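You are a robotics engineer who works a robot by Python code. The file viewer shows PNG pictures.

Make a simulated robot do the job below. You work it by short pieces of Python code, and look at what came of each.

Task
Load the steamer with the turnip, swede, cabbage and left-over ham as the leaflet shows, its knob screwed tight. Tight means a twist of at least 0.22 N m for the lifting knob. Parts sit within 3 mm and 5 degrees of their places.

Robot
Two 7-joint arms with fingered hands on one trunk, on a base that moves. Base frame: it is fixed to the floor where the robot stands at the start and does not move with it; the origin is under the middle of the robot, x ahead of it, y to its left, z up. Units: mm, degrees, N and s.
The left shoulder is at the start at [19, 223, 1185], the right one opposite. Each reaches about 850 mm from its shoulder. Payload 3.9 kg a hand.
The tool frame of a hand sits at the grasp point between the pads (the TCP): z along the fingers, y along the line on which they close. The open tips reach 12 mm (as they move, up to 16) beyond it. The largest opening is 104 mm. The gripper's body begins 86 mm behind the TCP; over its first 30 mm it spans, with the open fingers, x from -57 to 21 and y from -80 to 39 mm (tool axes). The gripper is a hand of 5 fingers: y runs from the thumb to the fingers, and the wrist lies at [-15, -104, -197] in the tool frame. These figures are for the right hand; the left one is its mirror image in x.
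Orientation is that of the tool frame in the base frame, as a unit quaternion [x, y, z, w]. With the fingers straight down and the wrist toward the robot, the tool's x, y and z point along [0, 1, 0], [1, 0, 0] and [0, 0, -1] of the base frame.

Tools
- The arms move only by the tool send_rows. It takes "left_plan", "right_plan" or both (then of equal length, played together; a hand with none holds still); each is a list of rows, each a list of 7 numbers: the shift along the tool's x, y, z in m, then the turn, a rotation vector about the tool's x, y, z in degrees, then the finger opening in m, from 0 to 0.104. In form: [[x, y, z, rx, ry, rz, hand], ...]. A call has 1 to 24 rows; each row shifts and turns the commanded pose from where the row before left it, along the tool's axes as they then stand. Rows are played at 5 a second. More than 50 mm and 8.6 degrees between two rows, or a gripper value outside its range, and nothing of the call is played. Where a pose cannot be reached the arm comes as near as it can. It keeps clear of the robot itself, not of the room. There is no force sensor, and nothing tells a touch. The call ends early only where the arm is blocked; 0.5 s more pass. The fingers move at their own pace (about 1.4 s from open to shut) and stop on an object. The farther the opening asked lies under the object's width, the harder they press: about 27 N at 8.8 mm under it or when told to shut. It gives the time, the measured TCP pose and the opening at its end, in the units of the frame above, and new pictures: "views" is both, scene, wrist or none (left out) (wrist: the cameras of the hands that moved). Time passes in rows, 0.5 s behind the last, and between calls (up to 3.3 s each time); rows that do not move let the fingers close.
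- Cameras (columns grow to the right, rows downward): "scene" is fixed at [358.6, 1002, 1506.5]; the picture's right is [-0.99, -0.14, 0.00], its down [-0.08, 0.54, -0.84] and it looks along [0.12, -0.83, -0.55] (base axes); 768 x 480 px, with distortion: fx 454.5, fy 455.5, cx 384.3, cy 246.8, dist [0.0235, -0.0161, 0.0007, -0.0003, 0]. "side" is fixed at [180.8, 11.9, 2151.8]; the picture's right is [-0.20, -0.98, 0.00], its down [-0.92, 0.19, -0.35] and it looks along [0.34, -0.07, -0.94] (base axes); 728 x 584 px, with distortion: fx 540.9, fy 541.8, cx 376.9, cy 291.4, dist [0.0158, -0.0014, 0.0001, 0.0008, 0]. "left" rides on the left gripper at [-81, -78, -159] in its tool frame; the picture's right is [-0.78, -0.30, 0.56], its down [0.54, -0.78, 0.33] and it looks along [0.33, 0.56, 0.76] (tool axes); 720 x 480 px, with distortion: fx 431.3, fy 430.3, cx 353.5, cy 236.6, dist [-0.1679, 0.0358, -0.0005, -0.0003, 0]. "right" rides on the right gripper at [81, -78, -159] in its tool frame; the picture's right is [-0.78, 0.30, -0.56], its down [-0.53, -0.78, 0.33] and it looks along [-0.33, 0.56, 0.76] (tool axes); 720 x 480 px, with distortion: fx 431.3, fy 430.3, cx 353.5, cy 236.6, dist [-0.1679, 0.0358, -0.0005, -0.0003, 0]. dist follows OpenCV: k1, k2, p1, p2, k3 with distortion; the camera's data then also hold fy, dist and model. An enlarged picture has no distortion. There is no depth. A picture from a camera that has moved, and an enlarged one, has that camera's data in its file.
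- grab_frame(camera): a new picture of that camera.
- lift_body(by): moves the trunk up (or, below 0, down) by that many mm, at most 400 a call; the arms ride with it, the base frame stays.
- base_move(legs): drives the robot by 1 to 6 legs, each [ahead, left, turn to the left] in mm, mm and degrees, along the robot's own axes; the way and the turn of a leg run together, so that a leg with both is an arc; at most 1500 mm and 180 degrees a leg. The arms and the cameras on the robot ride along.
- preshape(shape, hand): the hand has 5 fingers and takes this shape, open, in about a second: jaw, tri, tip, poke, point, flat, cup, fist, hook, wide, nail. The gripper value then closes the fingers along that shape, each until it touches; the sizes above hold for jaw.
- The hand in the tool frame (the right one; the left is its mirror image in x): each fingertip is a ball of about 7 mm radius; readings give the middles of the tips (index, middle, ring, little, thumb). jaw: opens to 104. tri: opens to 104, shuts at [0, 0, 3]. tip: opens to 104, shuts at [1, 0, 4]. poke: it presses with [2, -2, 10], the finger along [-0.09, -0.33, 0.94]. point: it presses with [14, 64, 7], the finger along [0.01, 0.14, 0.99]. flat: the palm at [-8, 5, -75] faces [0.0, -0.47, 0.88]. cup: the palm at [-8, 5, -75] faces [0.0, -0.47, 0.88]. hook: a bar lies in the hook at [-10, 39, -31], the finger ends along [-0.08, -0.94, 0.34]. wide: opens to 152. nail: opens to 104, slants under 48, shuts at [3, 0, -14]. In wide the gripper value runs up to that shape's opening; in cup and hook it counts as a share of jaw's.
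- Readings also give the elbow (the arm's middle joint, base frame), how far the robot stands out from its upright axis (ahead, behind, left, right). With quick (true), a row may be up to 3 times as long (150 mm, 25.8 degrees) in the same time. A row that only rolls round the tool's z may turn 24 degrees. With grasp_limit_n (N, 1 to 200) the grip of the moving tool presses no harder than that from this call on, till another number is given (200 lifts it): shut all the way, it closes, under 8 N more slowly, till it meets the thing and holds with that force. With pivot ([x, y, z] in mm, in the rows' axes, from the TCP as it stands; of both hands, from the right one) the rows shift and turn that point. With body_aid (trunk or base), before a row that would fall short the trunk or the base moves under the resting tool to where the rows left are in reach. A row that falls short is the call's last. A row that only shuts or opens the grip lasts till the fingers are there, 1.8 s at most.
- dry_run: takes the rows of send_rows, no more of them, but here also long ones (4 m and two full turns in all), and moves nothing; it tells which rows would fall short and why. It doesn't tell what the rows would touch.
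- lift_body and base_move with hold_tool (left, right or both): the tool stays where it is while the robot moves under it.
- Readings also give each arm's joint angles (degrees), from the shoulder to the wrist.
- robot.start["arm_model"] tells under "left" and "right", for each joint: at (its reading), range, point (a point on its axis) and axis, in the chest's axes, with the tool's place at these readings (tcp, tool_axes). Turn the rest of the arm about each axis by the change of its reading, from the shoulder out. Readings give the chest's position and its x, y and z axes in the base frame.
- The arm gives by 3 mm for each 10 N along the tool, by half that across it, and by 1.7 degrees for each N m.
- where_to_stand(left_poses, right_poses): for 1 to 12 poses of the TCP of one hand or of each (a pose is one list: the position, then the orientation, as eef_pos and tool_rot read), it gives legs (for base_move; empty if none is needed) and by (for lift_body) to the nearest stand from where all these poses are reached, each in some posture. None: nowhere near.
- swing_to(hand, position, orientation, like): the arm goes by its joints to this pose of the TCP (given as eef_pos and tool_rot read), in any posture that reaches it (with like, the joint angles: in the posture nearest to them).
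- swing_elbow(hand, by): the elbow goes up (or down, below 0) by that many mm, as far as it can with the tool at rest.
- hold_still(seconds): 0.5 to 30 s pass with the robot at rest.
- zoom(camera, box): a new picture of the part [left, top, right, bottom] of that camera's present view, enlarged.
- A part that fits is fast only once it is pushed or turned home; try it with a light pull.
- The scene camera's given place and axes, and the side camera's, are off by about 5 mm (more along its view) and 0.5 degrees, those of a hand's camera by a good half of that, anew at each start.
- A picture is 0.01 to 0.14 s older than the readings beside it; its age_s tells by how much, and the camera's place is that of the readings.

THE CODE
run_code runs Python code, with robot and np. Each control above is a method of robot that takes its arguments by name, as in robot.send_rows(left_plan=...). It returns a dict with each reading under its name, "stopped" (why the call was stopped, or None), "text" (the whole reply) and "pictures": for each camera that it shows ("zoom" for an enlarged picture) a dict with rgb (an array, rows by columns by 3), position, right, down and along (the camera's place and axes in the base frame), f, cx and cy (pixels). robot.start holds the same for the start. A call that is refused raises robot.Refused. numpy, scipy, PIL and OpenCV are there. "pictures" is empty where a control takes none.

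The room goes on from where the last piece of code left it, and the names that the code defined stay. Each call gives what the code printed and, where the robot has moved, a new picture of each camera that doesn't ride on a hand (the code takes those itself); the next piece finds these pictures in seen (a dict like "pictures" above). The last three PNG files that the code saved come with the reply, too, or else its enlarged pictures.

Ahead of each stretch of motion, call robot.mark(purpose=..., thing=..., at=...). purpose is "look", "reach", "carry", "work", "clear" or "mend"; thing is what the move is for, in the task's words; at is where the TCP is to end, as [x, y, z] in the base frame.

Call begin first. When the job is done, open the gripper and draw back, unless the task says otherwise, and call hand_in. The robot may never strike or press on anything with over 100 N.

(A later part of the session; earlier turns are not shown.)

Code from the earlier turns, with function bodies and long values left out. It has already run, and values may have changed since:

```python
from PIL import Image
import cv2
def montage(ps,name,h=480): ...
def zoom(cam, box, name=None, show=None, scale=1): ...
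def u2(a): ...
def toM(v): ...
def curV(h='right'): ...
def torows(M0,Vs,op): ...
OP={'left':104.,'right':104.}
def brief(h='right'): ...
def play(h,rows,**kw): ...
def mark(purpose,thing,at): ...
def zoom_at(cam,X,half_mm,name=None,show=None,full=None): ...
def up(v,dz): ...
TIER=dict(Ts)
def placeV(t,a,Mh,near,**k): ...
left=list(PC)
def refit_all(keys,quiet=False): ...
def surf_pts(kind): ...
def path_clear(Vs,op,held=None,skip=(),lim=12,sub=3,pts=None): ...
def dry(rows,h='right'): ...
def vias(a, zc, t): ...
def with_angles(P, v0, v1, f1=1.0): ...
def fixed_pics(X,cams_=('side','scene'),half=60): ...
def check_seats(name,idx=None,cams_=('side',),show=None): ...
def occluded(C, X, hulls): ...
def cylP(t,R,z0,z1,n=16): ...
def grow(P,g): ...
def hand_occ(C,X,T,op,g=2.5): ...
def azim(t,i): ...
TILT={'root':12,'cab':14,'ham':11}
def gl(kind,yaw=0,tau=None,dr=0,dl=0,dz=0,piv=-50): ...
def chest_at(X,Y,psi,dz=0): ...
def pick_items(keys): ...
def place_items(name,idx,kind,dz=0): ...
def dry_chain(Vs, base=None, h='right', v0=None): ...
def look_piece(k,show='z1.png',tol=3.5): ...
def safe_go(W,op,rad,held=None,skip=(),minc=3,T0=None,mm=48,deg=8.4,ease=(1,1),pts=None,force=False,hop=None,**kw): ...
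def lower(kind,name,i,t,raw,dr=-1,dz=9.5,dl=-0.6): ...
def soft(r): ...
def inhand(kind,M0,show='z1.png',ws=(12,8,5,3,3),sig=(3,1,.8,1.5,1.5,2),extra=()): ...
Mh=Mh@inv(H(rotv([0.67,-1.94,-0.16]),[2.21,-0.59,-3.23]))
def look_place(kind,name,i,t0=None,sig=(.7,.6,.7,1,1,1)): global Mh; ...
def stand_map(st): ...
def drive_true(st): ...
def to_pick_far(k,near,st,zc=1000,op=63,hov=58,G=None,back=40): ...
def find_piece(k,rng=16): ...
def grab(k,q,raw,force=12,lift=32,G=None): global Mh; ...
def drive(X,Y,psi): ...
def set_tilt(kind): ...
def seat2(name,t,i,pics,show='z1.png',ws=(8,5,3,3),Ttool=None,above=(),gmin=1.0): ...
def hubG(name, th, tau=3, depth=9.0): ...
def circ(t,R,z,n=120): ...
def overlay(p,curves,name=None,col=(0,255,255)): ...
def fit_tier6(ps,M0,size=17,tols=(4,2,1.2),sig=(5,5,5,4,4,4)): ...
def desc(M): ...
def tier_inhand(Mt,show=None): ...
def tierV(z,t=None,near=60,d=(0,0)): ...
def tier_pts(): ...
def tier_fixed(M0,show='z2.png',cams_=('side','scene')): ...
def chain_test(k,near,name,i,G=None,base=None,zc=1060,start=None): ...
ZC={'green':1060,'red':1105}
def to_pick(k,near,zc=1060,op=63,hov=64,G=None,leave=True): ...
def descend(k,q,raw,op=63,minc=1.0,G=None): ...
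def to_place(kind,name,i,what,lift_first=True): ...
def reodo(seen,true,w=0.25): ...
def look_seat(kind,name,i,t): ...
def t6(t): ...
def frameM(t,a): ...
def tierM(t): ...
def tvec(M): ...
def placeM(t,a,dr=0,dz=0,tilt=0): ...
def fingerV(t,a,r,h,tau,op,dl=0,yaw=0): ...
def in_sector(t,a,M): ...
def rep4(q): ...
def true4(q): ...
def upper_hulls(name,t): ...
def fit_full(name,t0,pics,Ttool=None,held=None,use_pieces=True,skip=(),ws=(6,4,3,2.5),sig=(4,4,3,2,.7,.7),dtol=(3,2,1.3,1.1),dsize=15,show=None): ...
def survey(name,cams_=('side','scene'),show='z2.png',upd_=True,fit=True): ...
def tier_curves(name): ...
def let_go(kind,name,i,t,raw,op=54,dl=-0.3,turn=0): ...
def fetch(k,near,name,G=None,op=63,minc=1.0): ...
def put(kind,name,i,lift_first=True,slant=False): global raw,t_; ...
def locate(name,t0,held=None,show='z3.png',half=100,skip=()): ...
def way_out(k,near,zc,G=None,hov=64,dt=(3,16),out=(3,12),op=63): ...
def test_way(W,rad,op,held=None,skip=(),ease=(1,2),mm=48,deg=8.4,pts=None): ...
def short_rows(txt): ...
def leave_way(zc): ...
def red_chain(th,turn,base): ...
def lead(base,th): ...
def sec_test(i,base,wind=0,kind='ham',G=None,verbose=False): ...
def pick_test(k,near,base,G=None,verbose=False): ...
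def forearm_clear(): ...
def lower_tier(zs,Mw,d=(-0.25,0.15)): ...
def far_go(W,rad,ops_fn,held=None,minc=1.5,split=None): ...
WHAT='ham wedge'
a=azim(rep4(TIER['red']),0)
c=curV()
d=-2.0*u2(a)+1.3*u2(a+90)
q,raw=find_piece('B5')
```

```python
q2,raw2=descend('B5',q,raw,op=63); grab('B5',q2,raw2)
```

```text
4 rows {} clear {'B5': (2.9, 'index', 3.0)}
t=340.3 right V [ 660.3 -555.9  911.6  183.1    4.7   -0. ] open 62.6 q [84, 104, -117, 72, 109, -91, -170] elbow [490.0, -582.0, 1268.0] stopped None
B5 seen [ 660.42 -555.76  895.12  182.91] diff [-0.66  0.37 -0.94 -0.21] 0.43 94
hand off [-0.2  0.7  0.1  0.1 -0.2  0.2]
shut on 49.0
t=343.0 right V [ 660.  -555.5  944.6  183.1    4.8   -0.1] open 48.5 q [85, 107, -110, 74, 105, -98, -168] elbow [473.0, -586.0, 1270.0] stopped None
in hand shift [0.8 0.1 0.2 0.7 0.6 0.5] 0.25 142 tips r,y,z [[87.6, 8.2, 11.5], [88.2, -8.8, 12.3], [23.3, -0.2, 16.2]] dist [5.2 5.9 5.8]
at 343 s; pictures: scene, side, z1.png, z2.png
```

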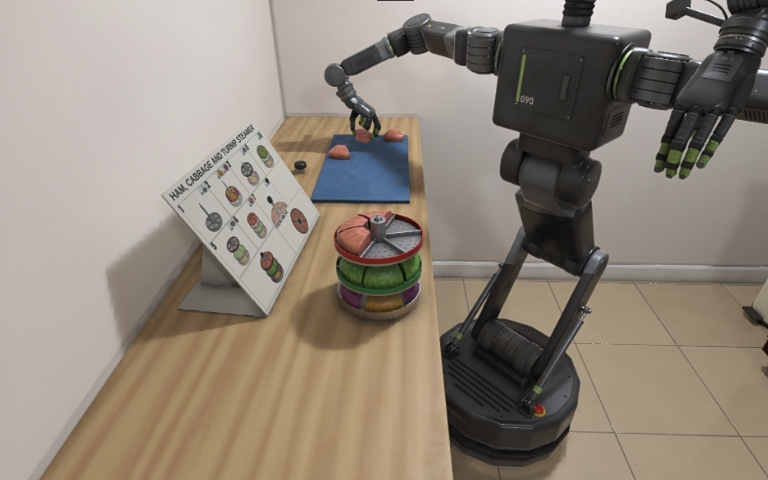

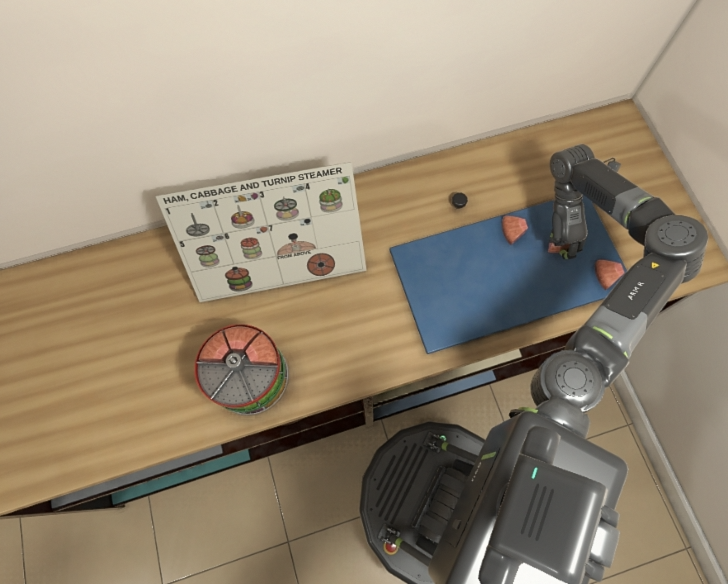

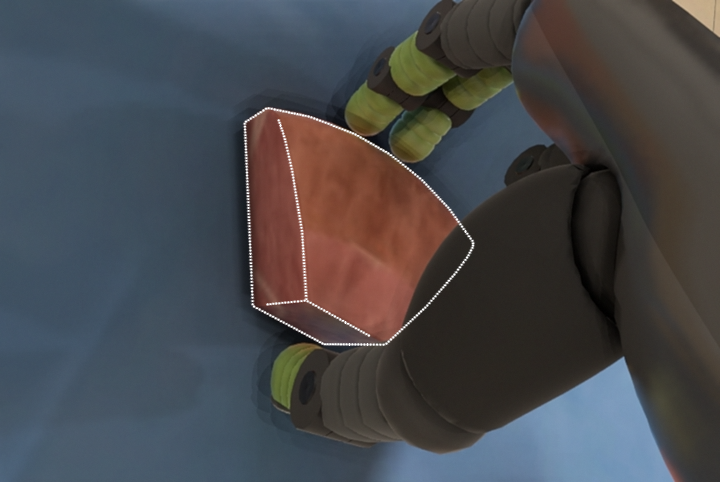

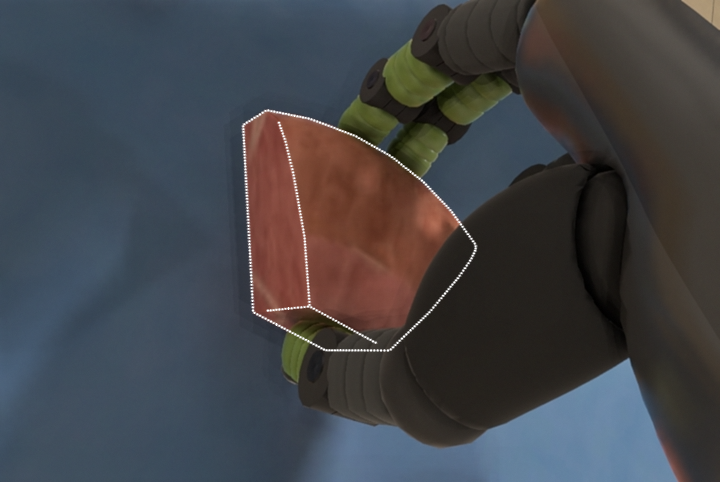

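```python
put('ham','red',3)
```

```text
tilt 11.9
20 rows {} clear {'red4': (10.9, 'held', 19.0)}
t=348.3 right V [ 438.   196.9 1076.8  224.6   14.8   -2.4] open 48.0 q [93, 2, -90, 48, 111, -104, -127] elbow [484.0, -67.0, 1286.0] stopped None
in hand shift [-0.6 -0.2  0.  -0.1  0.3 -0. ] 0.24 148 tips r,y,z [[88.1, 8.4, 11.7], [86.9, -8.5, 11.9], [23.7, -0.1, 15.9]] dist [5.7 4.6 5.3]
tier [ 482.9   242.04 1021.93   15.63    0.49    1.74] diff [ 0.3 -1.3 -0.4 -0.  -0.  -0.3] {'d': 17, 'c': 186, 'p': 273, 'rib': 120} 0.29
wedge in sector [ 3.9  0.1 31.2 -0.1 11.9 -0.1]
tilt 12.2
{'hub': (2.2, 'nail'), 'post': (9.8, 'nail'), 'rim': (2.6, 'index')}
t=349.2 right V [ 440.   200.5 1054.8  224.8   15.1   -2.2] open 47.0 q [91, 1, -90, 47, 109, -102, -128] elbow [481.0, -66.0, 1272.0] stopped None
in hand shift [-0.1  0.5 -0.1  0.2 -0.4 -0.5] 0.32 134 tips r,y,z [[88.2, 8.2, 11.5], [87.2, -8.7, 11.8], [24.4, -0.3, 17.2]] dist [5.8 4.9 4.6]
tier [ 484.23  241.8  1022.42   15.71    0.58    1.64] diff [ 1.3 -0.2  0.5  0.1  0.1 -0.1] {'d': 11, 'c': 165, 'p': 272, 'rib': 103} 0.32
wedge in sector [-0.8 -0.7  8.8 -0.5 12.  -0. ]
t=351.2 right V [ 443.1  201.4 1063.7  225.    24.8   -1.5] open 55.0 q [93, 6, -92, 60, 104, -95, -121] elbow [500.0, -85.0, 1287.0] stopped None
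tier [ 482.41  242.56 1022.99   15.64   -0.04   -0.19] diff [-1.8  0.8  0.6 -0.1 -0.6 -1.8] {'d': 12, 'c': 119, 'p': 288, 'rib': 48} 0.32
seated off [ 0.3  0.5 -0.4] 0.18 135 tips [[85.7, 10.8, 24.0], [85.3, -7.4, 24.2], [21.6, 2.4, 55.3]]
at 351 s; pictures: scene, side, z2.png, z3.png, z1.png
```

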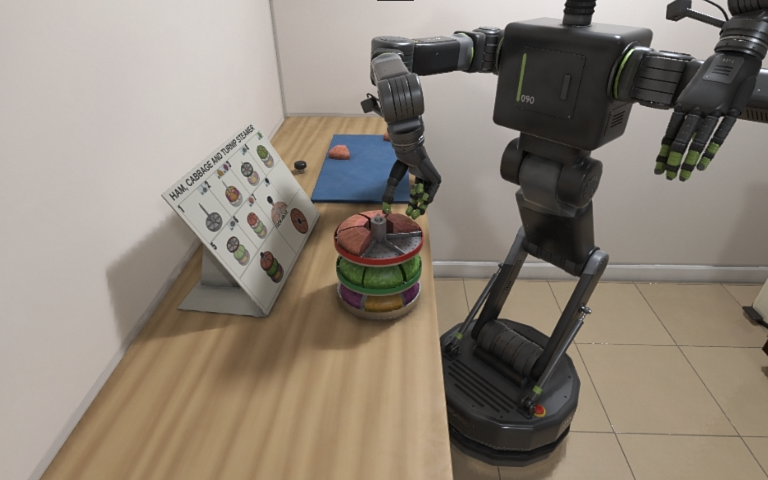

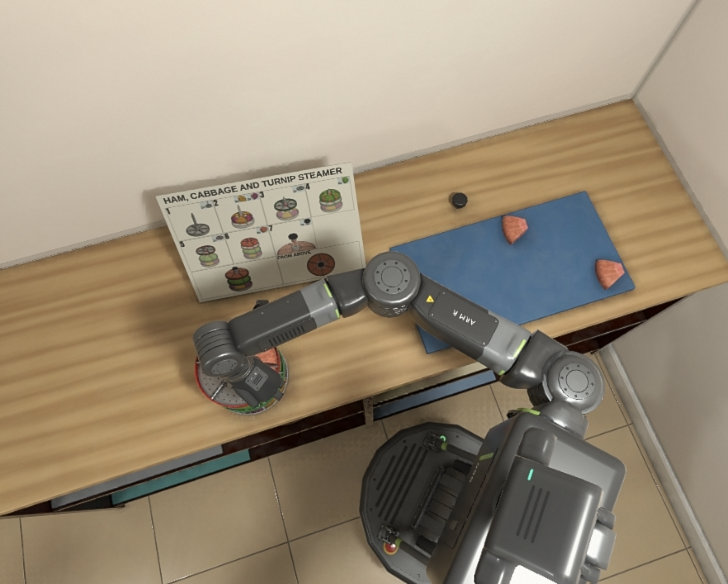

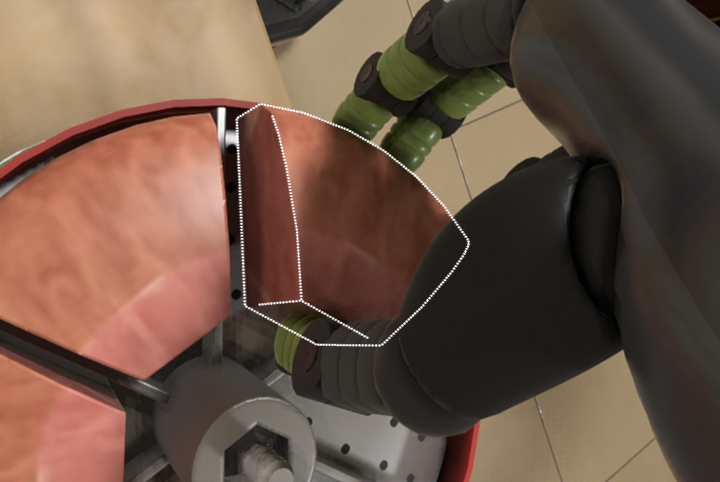

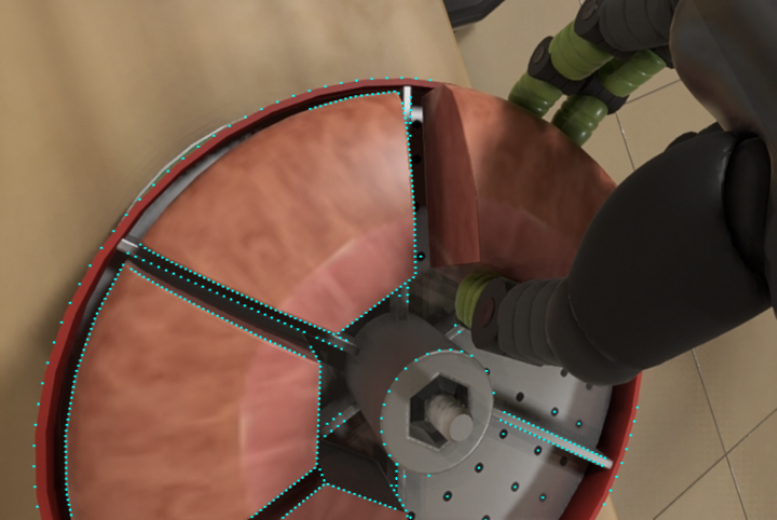

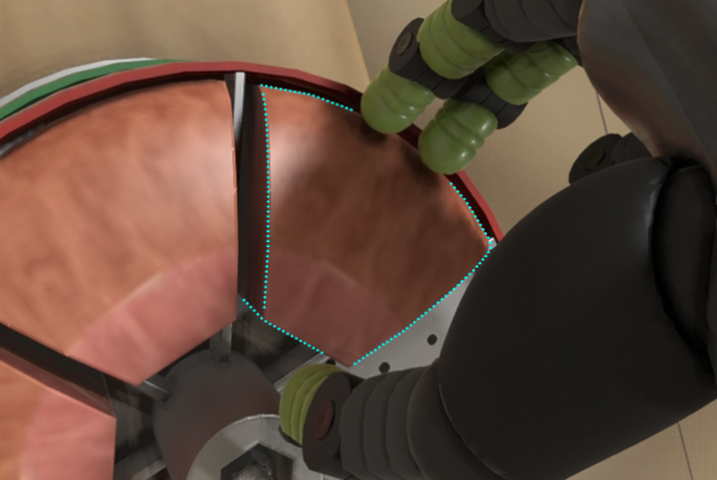

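```python
TIER['red'][2]=1021.9; TIER['red'][4:]=0
fetch('A6',90,'red')
```

```text
21 rows {} clear {}
t=356.7 right V [ 566.9 -659.8  974.4   90.6    4.8   -0.1] open 64.2 q [98, 140, -102, 75, 117, -90, -107] elbow [300.0, -650.0, 1230.0] stopped None
red off the post [-0.6  0.3] z 1021.9 yaw -0.15 tilt [-0.05  0.04] {'d': 51, 'c': 634, 'p': 0, 'rib': 363} 0.34
red 0 off [-1.  -1.6 -0. ] middle 1.8 worst corner 1.8 against the base 1.6 0.31 181
red 3 off [ 0.2  0.7 -0.4] middle 0.8 worst corner 1.0 against the base 0.4 0.12 152
red 4 off [0.5 0.1 2. ] middle 0.5 worst corner 1.9 against the base 0.6 0.13 132
red 5 off [-0.4 -0.3 -0.5] middle 0.5 worst corner 0.9 against the base 1.2 0.2 188
A6 seen [ 564.02 -660.61  895.89   90.43] diff [-0.96 -1.89  0.38  0.04] 0.24 168
4 rows {} clear {'A6': (1.5, 'index', 3.0)}
t=357.9 right V [ 564.4 -659.5  912.2   90.6    4.8   -0.1] open 64.2 q [105, 140, -111, 71, 114, -86, -111] elbow [307.0, -646.0, 1202.0] stopped None
A6 seen [ 564.45 -659.7   895.45   90.46] diff [ 0.43  0.91 -0.44  0.02] 0.26 137
hand off [ 0.3  0.5  0.   0.  -0.2  0.1]
shut on 48.6
t=360.4 right V [ 562.5 -658.6  944.9   90.6    4.8   -0.1] open 47.4 q [101, 141, -107, 74, 115, -88, -109] elbow [302.0, -650.0, 1213.0] stopped None
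in hand shift [-0.7 -0.4  0.  -0.3  1.3  0.1] 0.34 134 tips r,y,z [[87.4, 9.0, 12.2], [87.3, -8.1, 11.2], [24.5, 0.1, 16.5]] dist [5.1 4.9 4.6]
at 360 s; pictures: scene, side, z3.png, z1.png, z2.png
```

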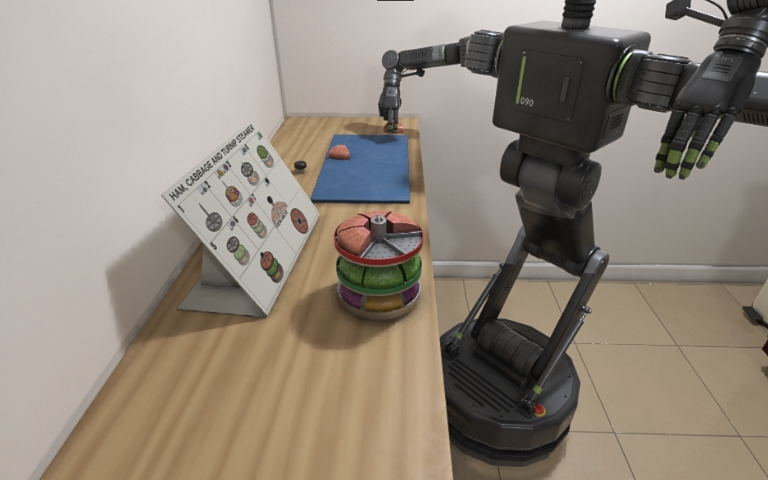

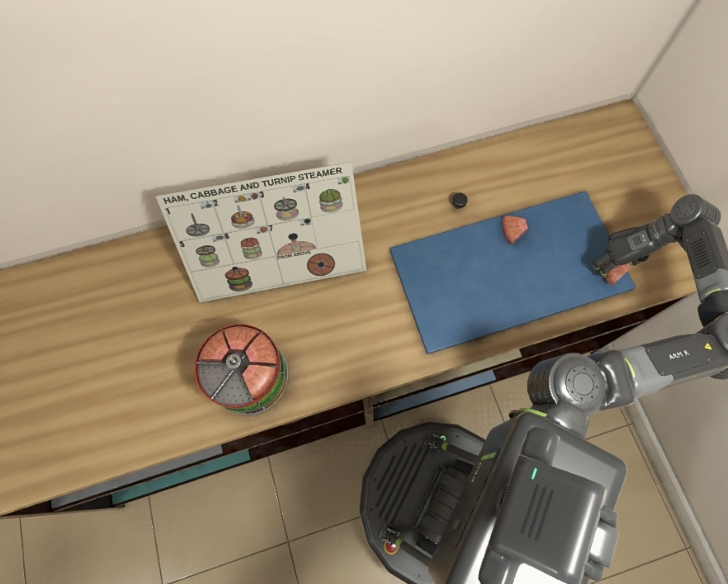

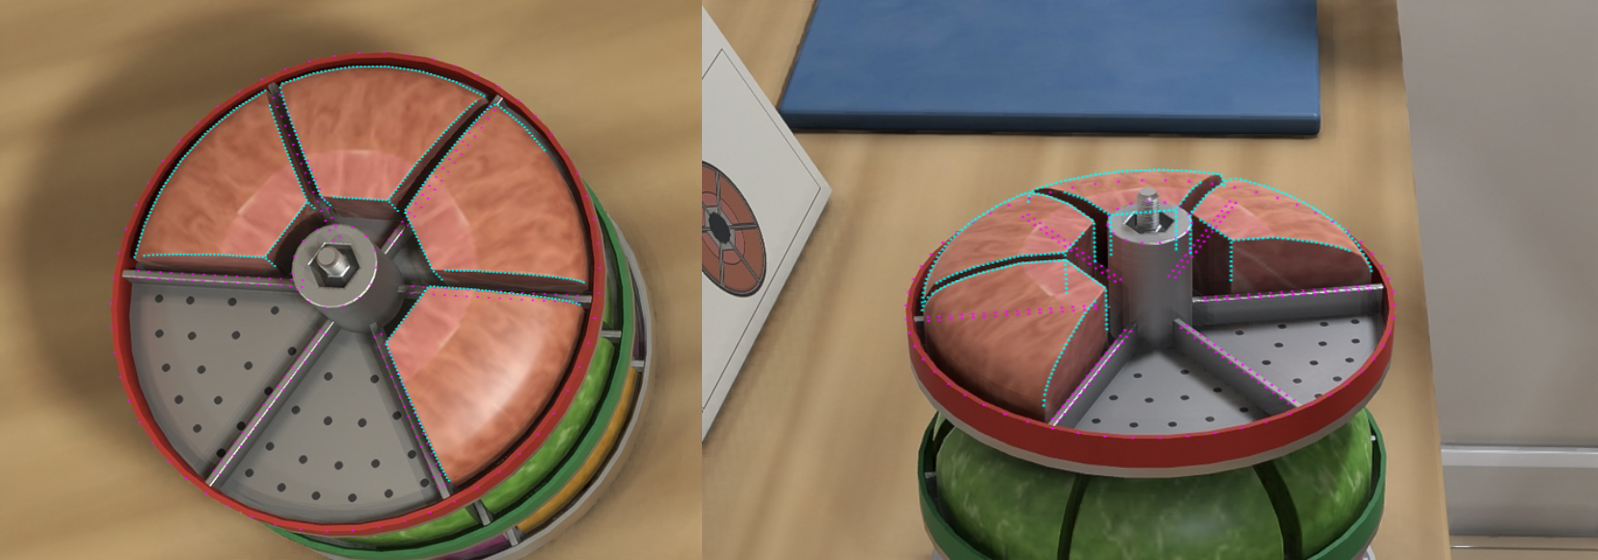

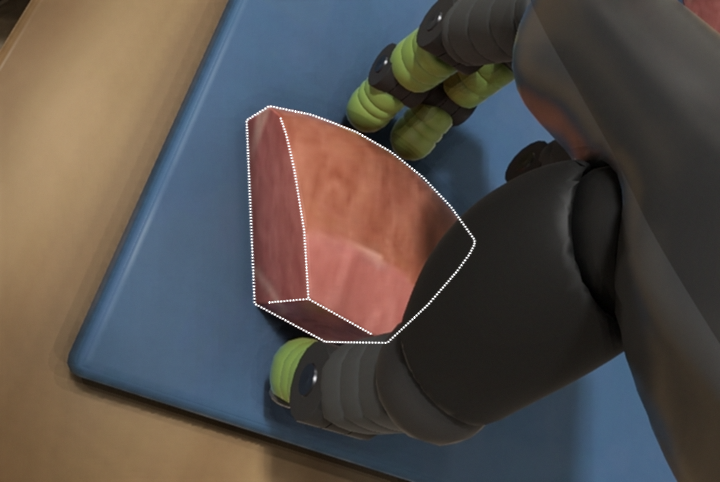

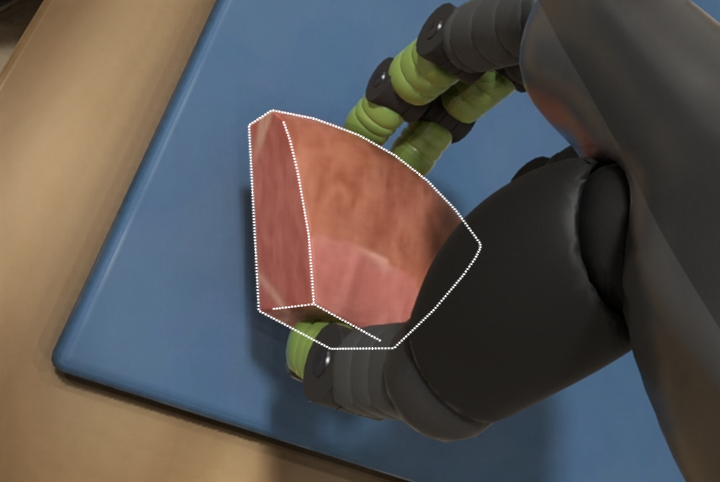

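```python
put('ham','red',2)
```

```text
tilt 12.4
23 rows {} clear {'red3': (10.9, 'held', 22.0)}
t=365.6 right V [ 418.9  261.9 1073.5  165.6   15.9    0.7] open 46.8 q [92, -8, -85, 28, 107, -90, -78] elbow [433.0, -38.0, 1276.0] stopped None
in hand shift [ 0.  -0.7 -0.6 -0.1 -0.  -0.5] 0.3 143 tips r,y,z [[87.3, 10.0, 12.7], [87.3, -7.1, 11.7], [23.8, 1.9, 16.9]] dist [5.1 4.9 5.2]
tier [ 480.74  241.88 1022.55   15.53   -0.32   -0.13] diff [-1.5 -1.   0.6  0.1 -0.3 -0.2] {'d': 6, 'c': 184, 'p': 371, 'rib': 113} 0.33
wedge in sector [ 1.4 -3.7 30.2 -0.6 12.2 -0. ]
tilt 12.4
{'hub': (4.3, 'nail'), 'post': (12.0, 'nail'), 'rim': (1.6, 'middle')}
t=367.2 right V [ 419.3  255.8 1054.2  165.9   16.     0.8] open 46.8 q [90, -6, -88, 33, 109, -87, -77] elbow [447.0, -44.0, 1267.0] stopped None
in hand shift [ 0.  -0.2 -0.   0.2  0.2  0.6] 0.36 140 tips r,y,z [[87.4, 9.9, 12.8], [87.2, -7.2, 11.9], [24.4, 0.7, 17.6]] dist [5.2 4.7 4.6]
tier [ 482.84  242.12 1022.24   15.5    -0.23   -0.15] diff [ 2.1  0.2 -0.3 -0.   0.1 -0. ] {'d': 3, 'c': 152, 'p': 308, 'rib': 86} 0.3
wedge in sector [-1.   2.3  9.5  0.5 12.5  0.5]
t=369.6 right V [ 424.9  257.9 1063.5  165.4   26.3   -0.3] open 54.6 q [93, -9, -92, 34, 103, -87, -73] elbow [432.0, -36.0, 1281.0] stopped None
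tier [ 482.16  241.29 1021.43   15.41   -0.27   -0.26] diff [-0.7 -0.8 -0.8 -0.1 -0.  -0.1] {'d': 0, 'c': 135, 'p': 372, 'rib': 61} 0.34
seated off [ 1.2 -0.4 -1.3] 0.32 131 tips [[86.3, 7.8, 23.1], [86.7, -9.7, 22.9], [25.2, 0.3, 53.7]]
at 370 s; pictures: scene, side, z2.png, z3.png, z1.png
```

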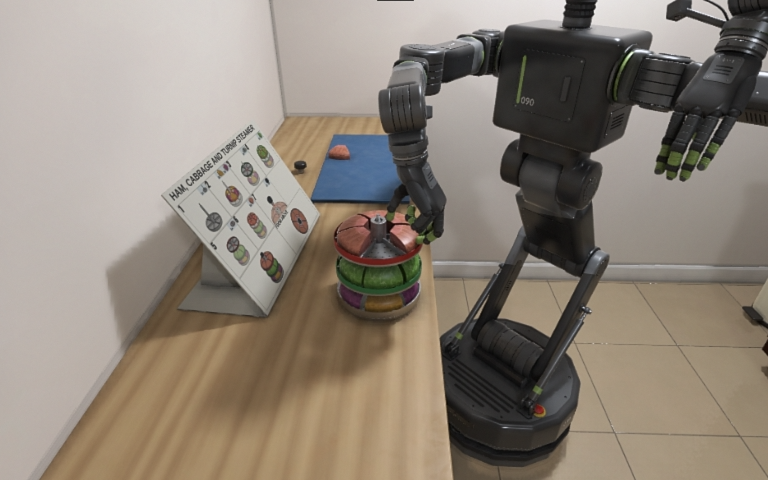

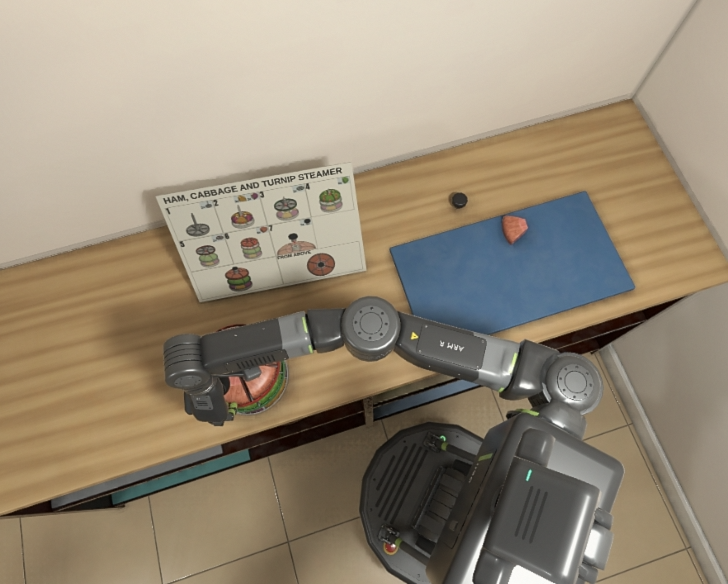

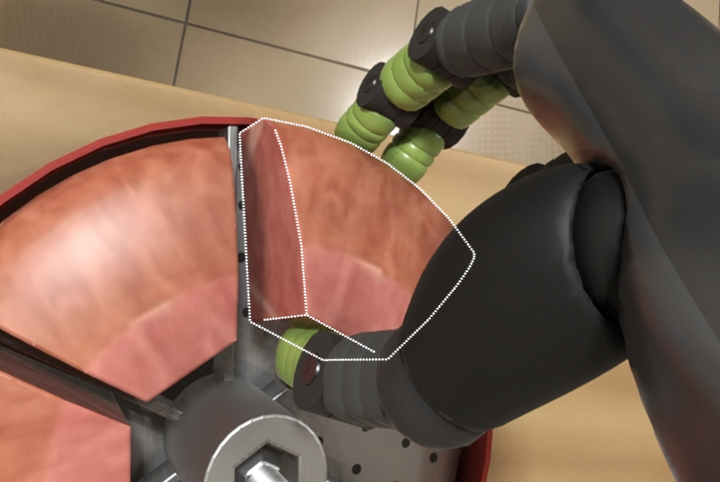

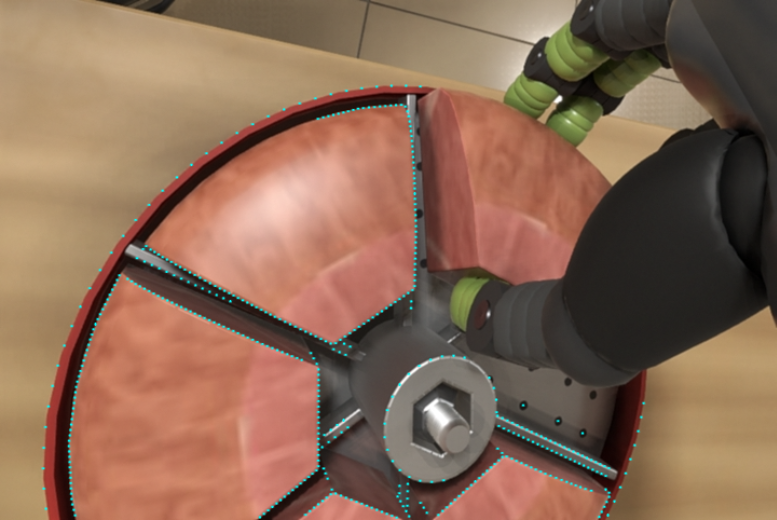

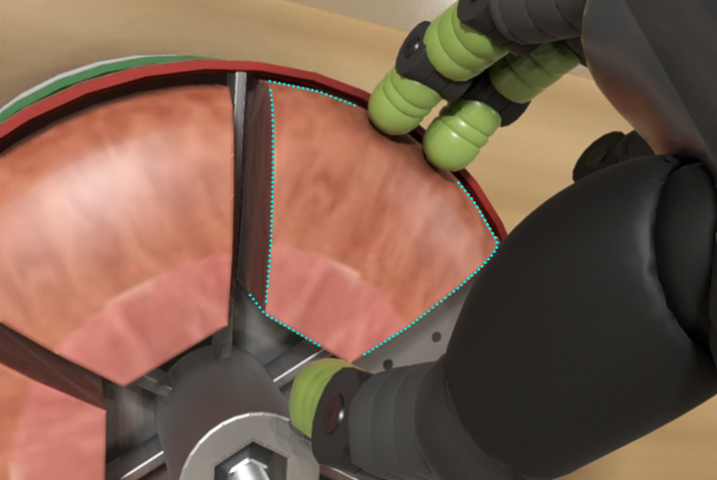

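```python
K0=np.array([831.5,-344.8,900])
ims=[zoom_at(c,K0,45)['rgb'] for c in ('side','scene')]
montage([cv2.resize(i,None,fx=560/i.shape[0],fy=560/i.shape[0]) for i in ims],'z1.png')
z=zoom('side',[255,215,365,290]); Image.fromarray(z['rgb']).save('z2.png')
tb=rep4(TIER['base'])
def stroke_test(base,ths,z=1092,tau=2):
    m0,mid=lead(base,ths[0]); Vs=[m0,mid]+[np.r_[tb[:2],z,th,tau,0] for th in ths]
    r=short_rows(dry_chain(Vs,base)); return [ths[i-3] for i in r if i>2]
def knob_test(base,th):
    m0,mid=lead(base,th); g=np.r_[831.5,-344.8,912,th,2,0]
    return [r for r in short_rows(dry_chain([m0,mid,(mid+up(g,80))/2,up(g,80),g],base)) if r>3]
ths=list(range(180,281,20))+list(range(260,-81,-20))
for st in [(60,50,35),(65,0,35),(70,-40,35),(60,50,45),(70,-20,45),(55,100,35)]:
    print(st,'s1',sec_test(1,st),'short at',stroke_test(st,ths[:22]),'knob',[th for th in (-60,-30,0,30,60,90,120) if not knob_test(st,th)])
```

```text
(60, 50, 35) s1 [] short at [280, 260] knob [-60, -30, 0]
(65, 0, 35) s1 [] short at [260, 280, 260] knob [-60, -30, 0, 30]
(70, -40, 35) s1 [] short at [220, 240, 260, 280, 260, 240, 220] knob [-60, -30, 0, 30]
(60, 50, 45) s1 [] short at [] knob [-60, -30, 0, 30]
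(70, -20, 45) s1 [] short at [280, 260] knob [-60, -30, 0, 30]
(55, 100, 35) s1 [] short at [280] knob [-60, -30, 0]
at 370 s; pictures: scene, side, z1.png, z2.png
```

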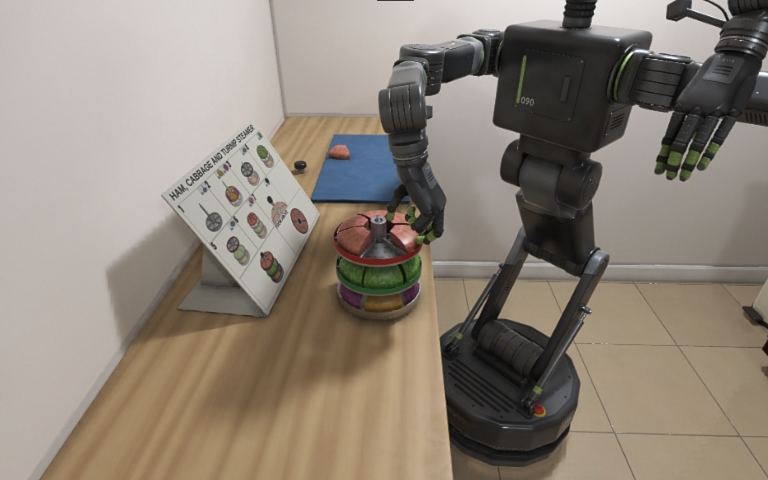

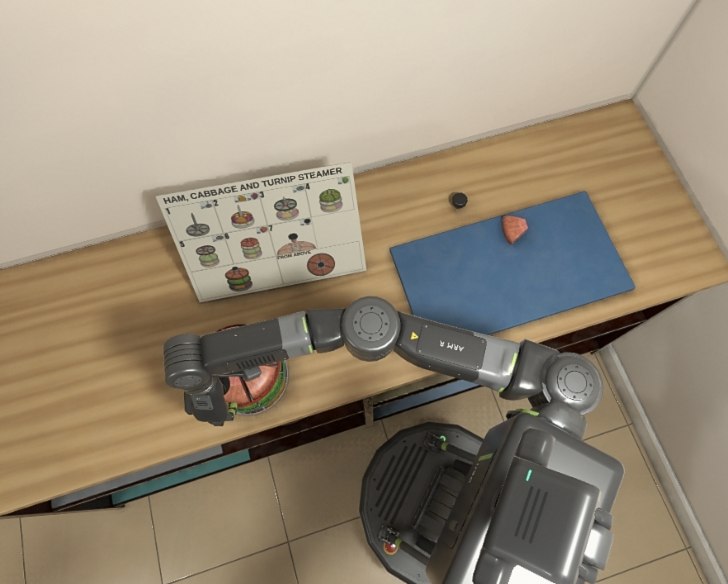

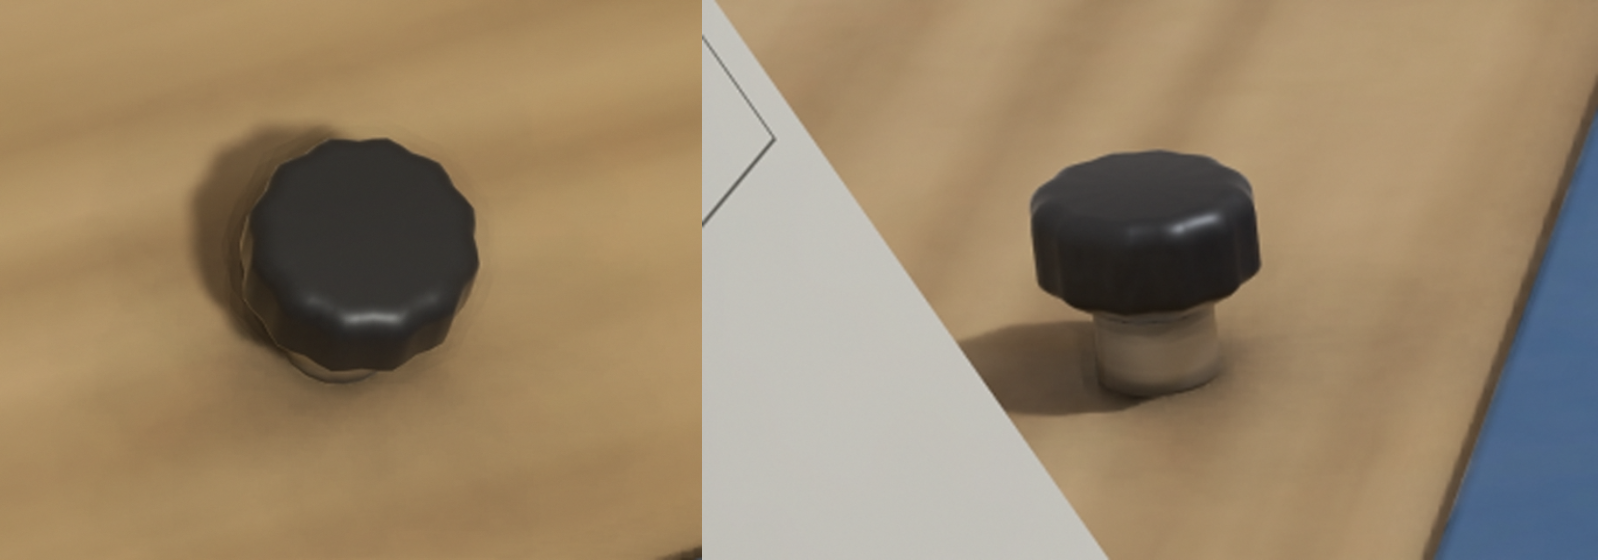

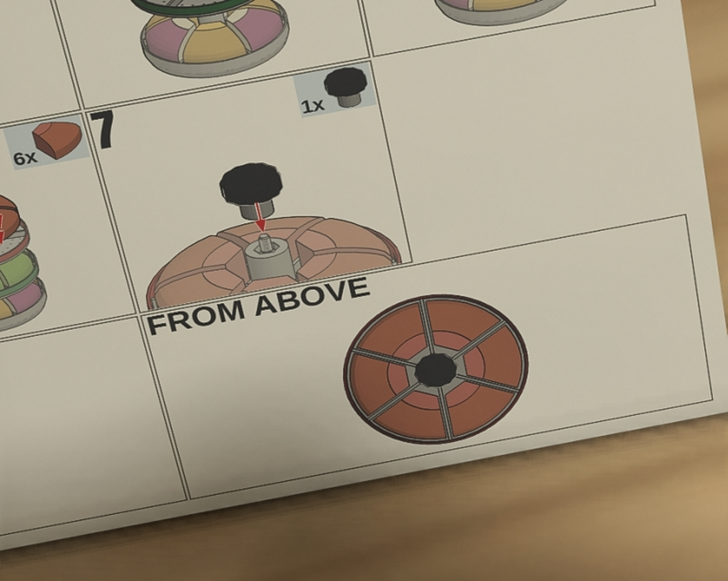

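```python
k='C4'; to_pick(k,90,zc=ZC['red'],op=63,hov=58); survey('red',show='z3.png')
q,raw=look_piece(k,tol=4.5); q2,raw2=descend(k,q,raw,op=63); grab(k,q2,raw2,lift=80)
```

```text
20 rows {} clear {}
t=375.0 right V [ 730.4 -462.8  972.    90.7    5.2    0.1] open 64.1 q [94, 111, -108, 75, 125, -71, -86] elbow [460.0, -601.0, 1252.0] stopped None
red off the post [-0.4  0.2] z 1022.0 yaw -0.1 tilt [-0.11  0.05] {'d': 26, 'c': 540, 'p': 0, 'rib': 273} 0.31
red 0 off [-1.  -1.6  0. ] middle 1.9 worst corner 1.9 against the base 1.6 0.31 181
red 2 off [ 1.3 -0.2 -1.3] middle 1.4 worst corner 2.3 against the base 1.8 0.28 145
red 3 off [ 0.2  0.7 -0.5] middle 0.8 worst corner 1.0 against the base 0.3 0.13 146
red 4 off [ 0.4 -0.1  2. ] middle 0.4 worst corner 1.8 against the base 0.5 0.12 132
red 5 off [-0.6 -0.2 -0.6] middle 0.6 worst corner 1.1 against the base 1.0 0.19 187
C4 seen [ 726.71 -464.23  895.3    90.47] diff [-1.19 -0.48 -0.22  0.05] 0.23 182
4 rows {} clear {'C4': (2.5, 'index', 2.0)}
t=376.2 right V [ 726.  -465.3  913.9   90.1    5.    -0.3] open 64.1 q [102, 109, -125, 72, 129, -63, -92] elbow [468.0, -593.0, 1244.0] stopped None
C4 seen [ 726.57 -464.59  895.27   90.45] diff [-0.14 -0.36 -0.03 -0.02] 0.35 152
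hand off [-0.2 -0.5  0.9 -0.2  0.1 -0.2]
shut on 48.7
t=378.9 right V [ 727.2 -465.3  995.3   90.1    5.    -0.3] open 48.1 q [96, 113, -105, 77, 122, -74, -83] elbow [449.0, -605.0, 1253.0] stopped None
in hand shift [-0.5 -0.   0.   0.7  0.5 -1.2] 0.4 151 tips r,y,z [[87.4, 9.4, 11.8], [87.5, -7.9, 11.8], [23.7, -1.2, 18.8]] dist [5.1 5.1 5.3]
at 379 s; pictures: scene, side, z3.png, z1.png, z2.png
```

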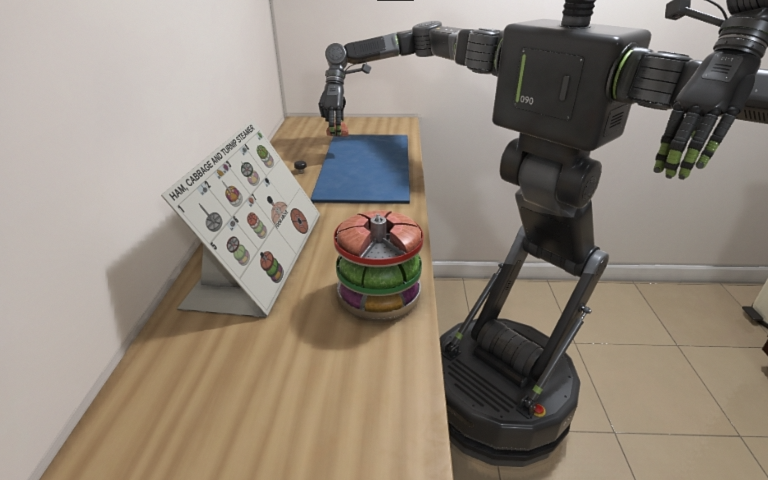

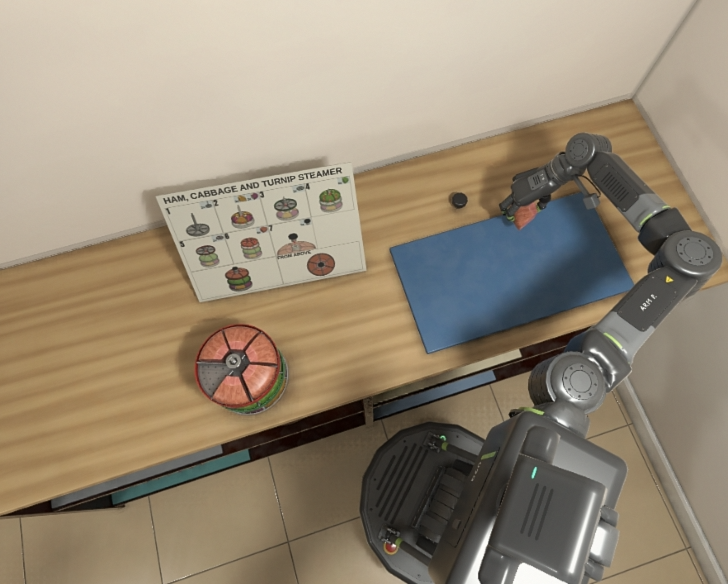

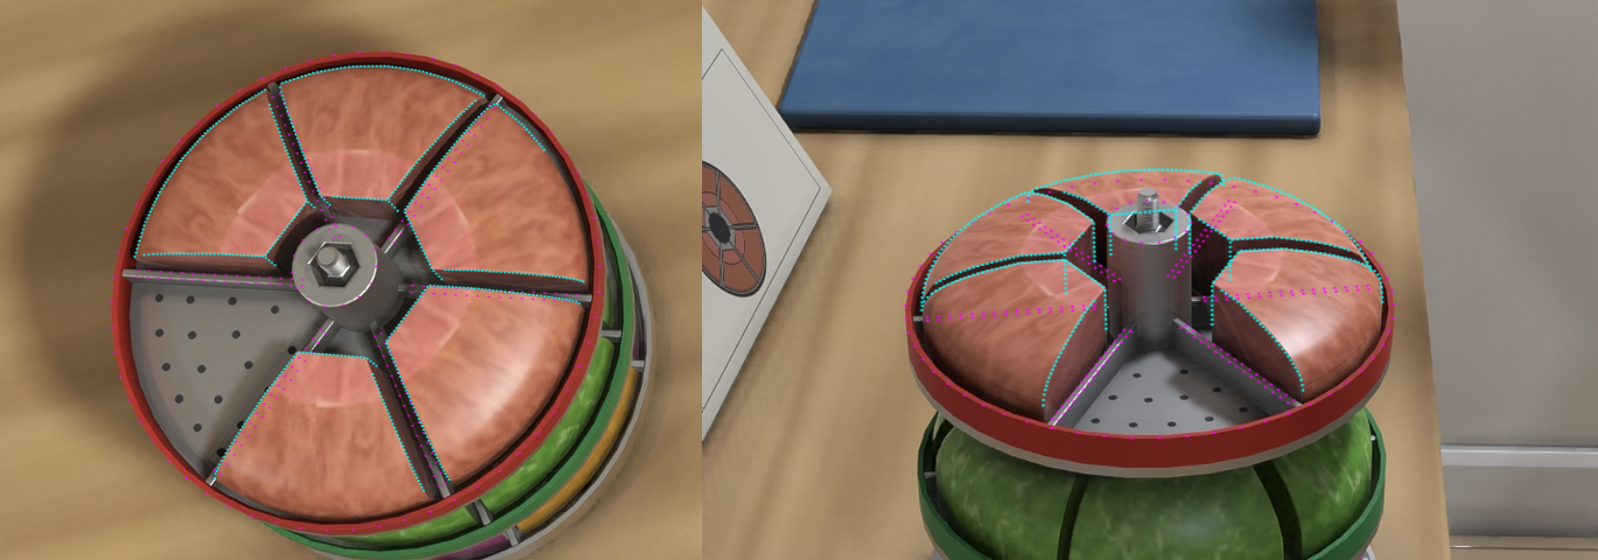

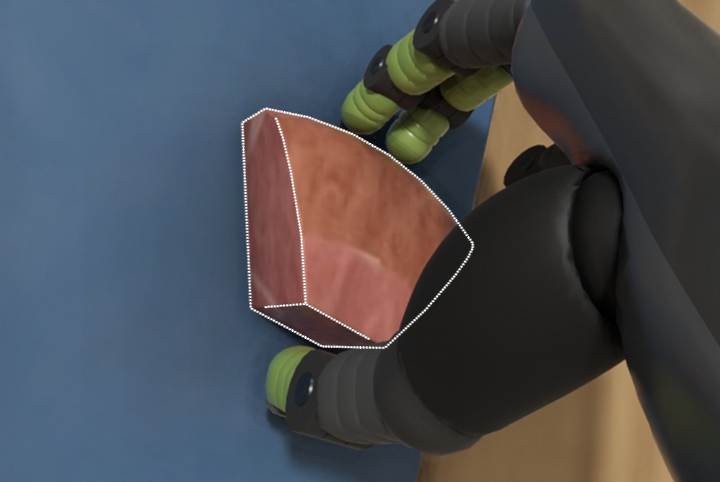

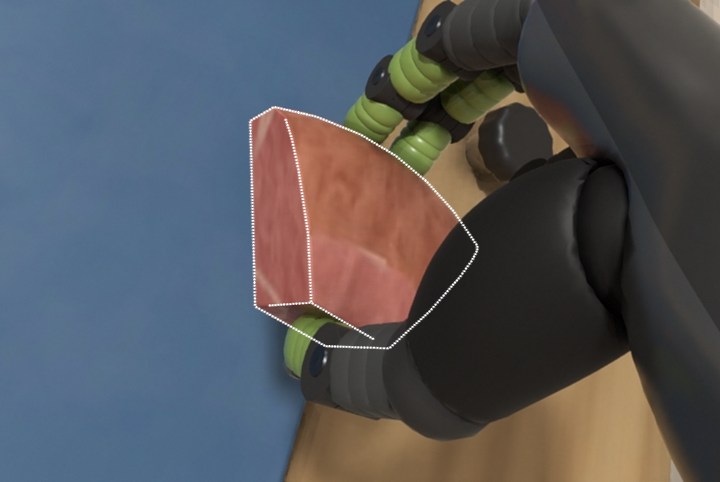

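```python
t=rep4(TIER['red']); mark('carry',WHAT,placeV(t,azim(t,1),Mh,azim(t,1),dr=-1,dz=9.5,tilt=TILT['ham']))
drive_true((62,45,45))
_v=vias; ZC['red']=1116
def vias(a,zc,t):
    am=(a+180)%360-180
    if 80<am<=140: return [np.r_[t[0]+45,t[1]-95,zc]]
    return _v(a,zc,t)
put('ham','red',1,lift_first=False)
```

```text
base [67.9, 42.9, 44.7] None t 381.1
tilt 11.3
16 rows {} clear {'red0': (11.1, 'held', 15.0), 'red2': (10.4, 'held', 15.0)}
t=385.5 right V [ 464.6  304.7 1075.4  106.4   16.1   -0.8] open 47.5 q [93, 36, -90, 96, 92, -71, -1] elbow [552.0, -35.0, 1287.0] stopped None
in hand shift [-0.3  0.2 -0.1  0.4  0.6  1.1] 0.3 151 tips r,y,z [[88.1, 9.6, 12.2], [87.6, -8.5, 12.5], [23.8, -0.6, 18.6]] dist [5.8 5.3 5.2]
tier [ 481.84  242.13 1019.92   15.57   -0.31    0.17] diff [-0.4 -0.5 -2.1  0.1 -0.2  0.1] {'d': 4, 'c': 154, 'p': 403, 'rib': 84} 0.28
wedge in sector [ 1.6 -1.3 31.1  1.1 11.8  0.3]
tilt 11.9
{'hub': (3.5, 'nail'), 'post': (10.6, 'nail'), 'rim': (1.9, 'middle')}
t=386.2 right V [ 464.1  301.1 1055.6  105.4   16.3   -0.9] open 46.6 q [92, 36, -90, 97, 90, -69, 0] elbow [553.0, -40.0, 1275.0] stopped None
in hand shift [-0.2  0.6 -0.4  0.2 -0.4 -1.4] 0.34 132 tips r,y,z [[88.1, 9.8, 12.3], [86.6, -8.7, 13.3], [24.0, 0.1, 18.7]] dist [5.9 4.3 5.1]
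tier [ 481.43  242.79 1022.36   15.47   -0.38    0.17] diff [-0.4  0.7  2.4 -0.1 -0.1 -0. ] {'d': 0, 'c': 127, 'p': 369, 'rib': 62} 0.31
wedge in sector [-1.6 -0.2 10.  -1.4 11.5  0.3]
t=388.2 right V [ 465.   297.5 1062.2  105.7   26.3   -0.1] open 54.0 q [94, 30, -92, 90, 94, -79, 0] elbow [544.0, -2.0, 1286.0] stopped None
tier [ 480.85  243.31 1021.55   15.42   -0.16    0.09] diff [-0.6  0.5 -0.8 -0.   0.2 -0.1] {'d': 0, 'c': 124, 'p': 396, 'rib': 48} 0.28
seated off [ 0.6  1.4 -0.8] 0.37 131 tips [[86.0, 9.8, 21.7], [86.4, -6.7, 22.8], [25.0, 1.7, 53.5]]
at 388 s; pictures: scene, side, z2.png, z3.png, z1.png
```

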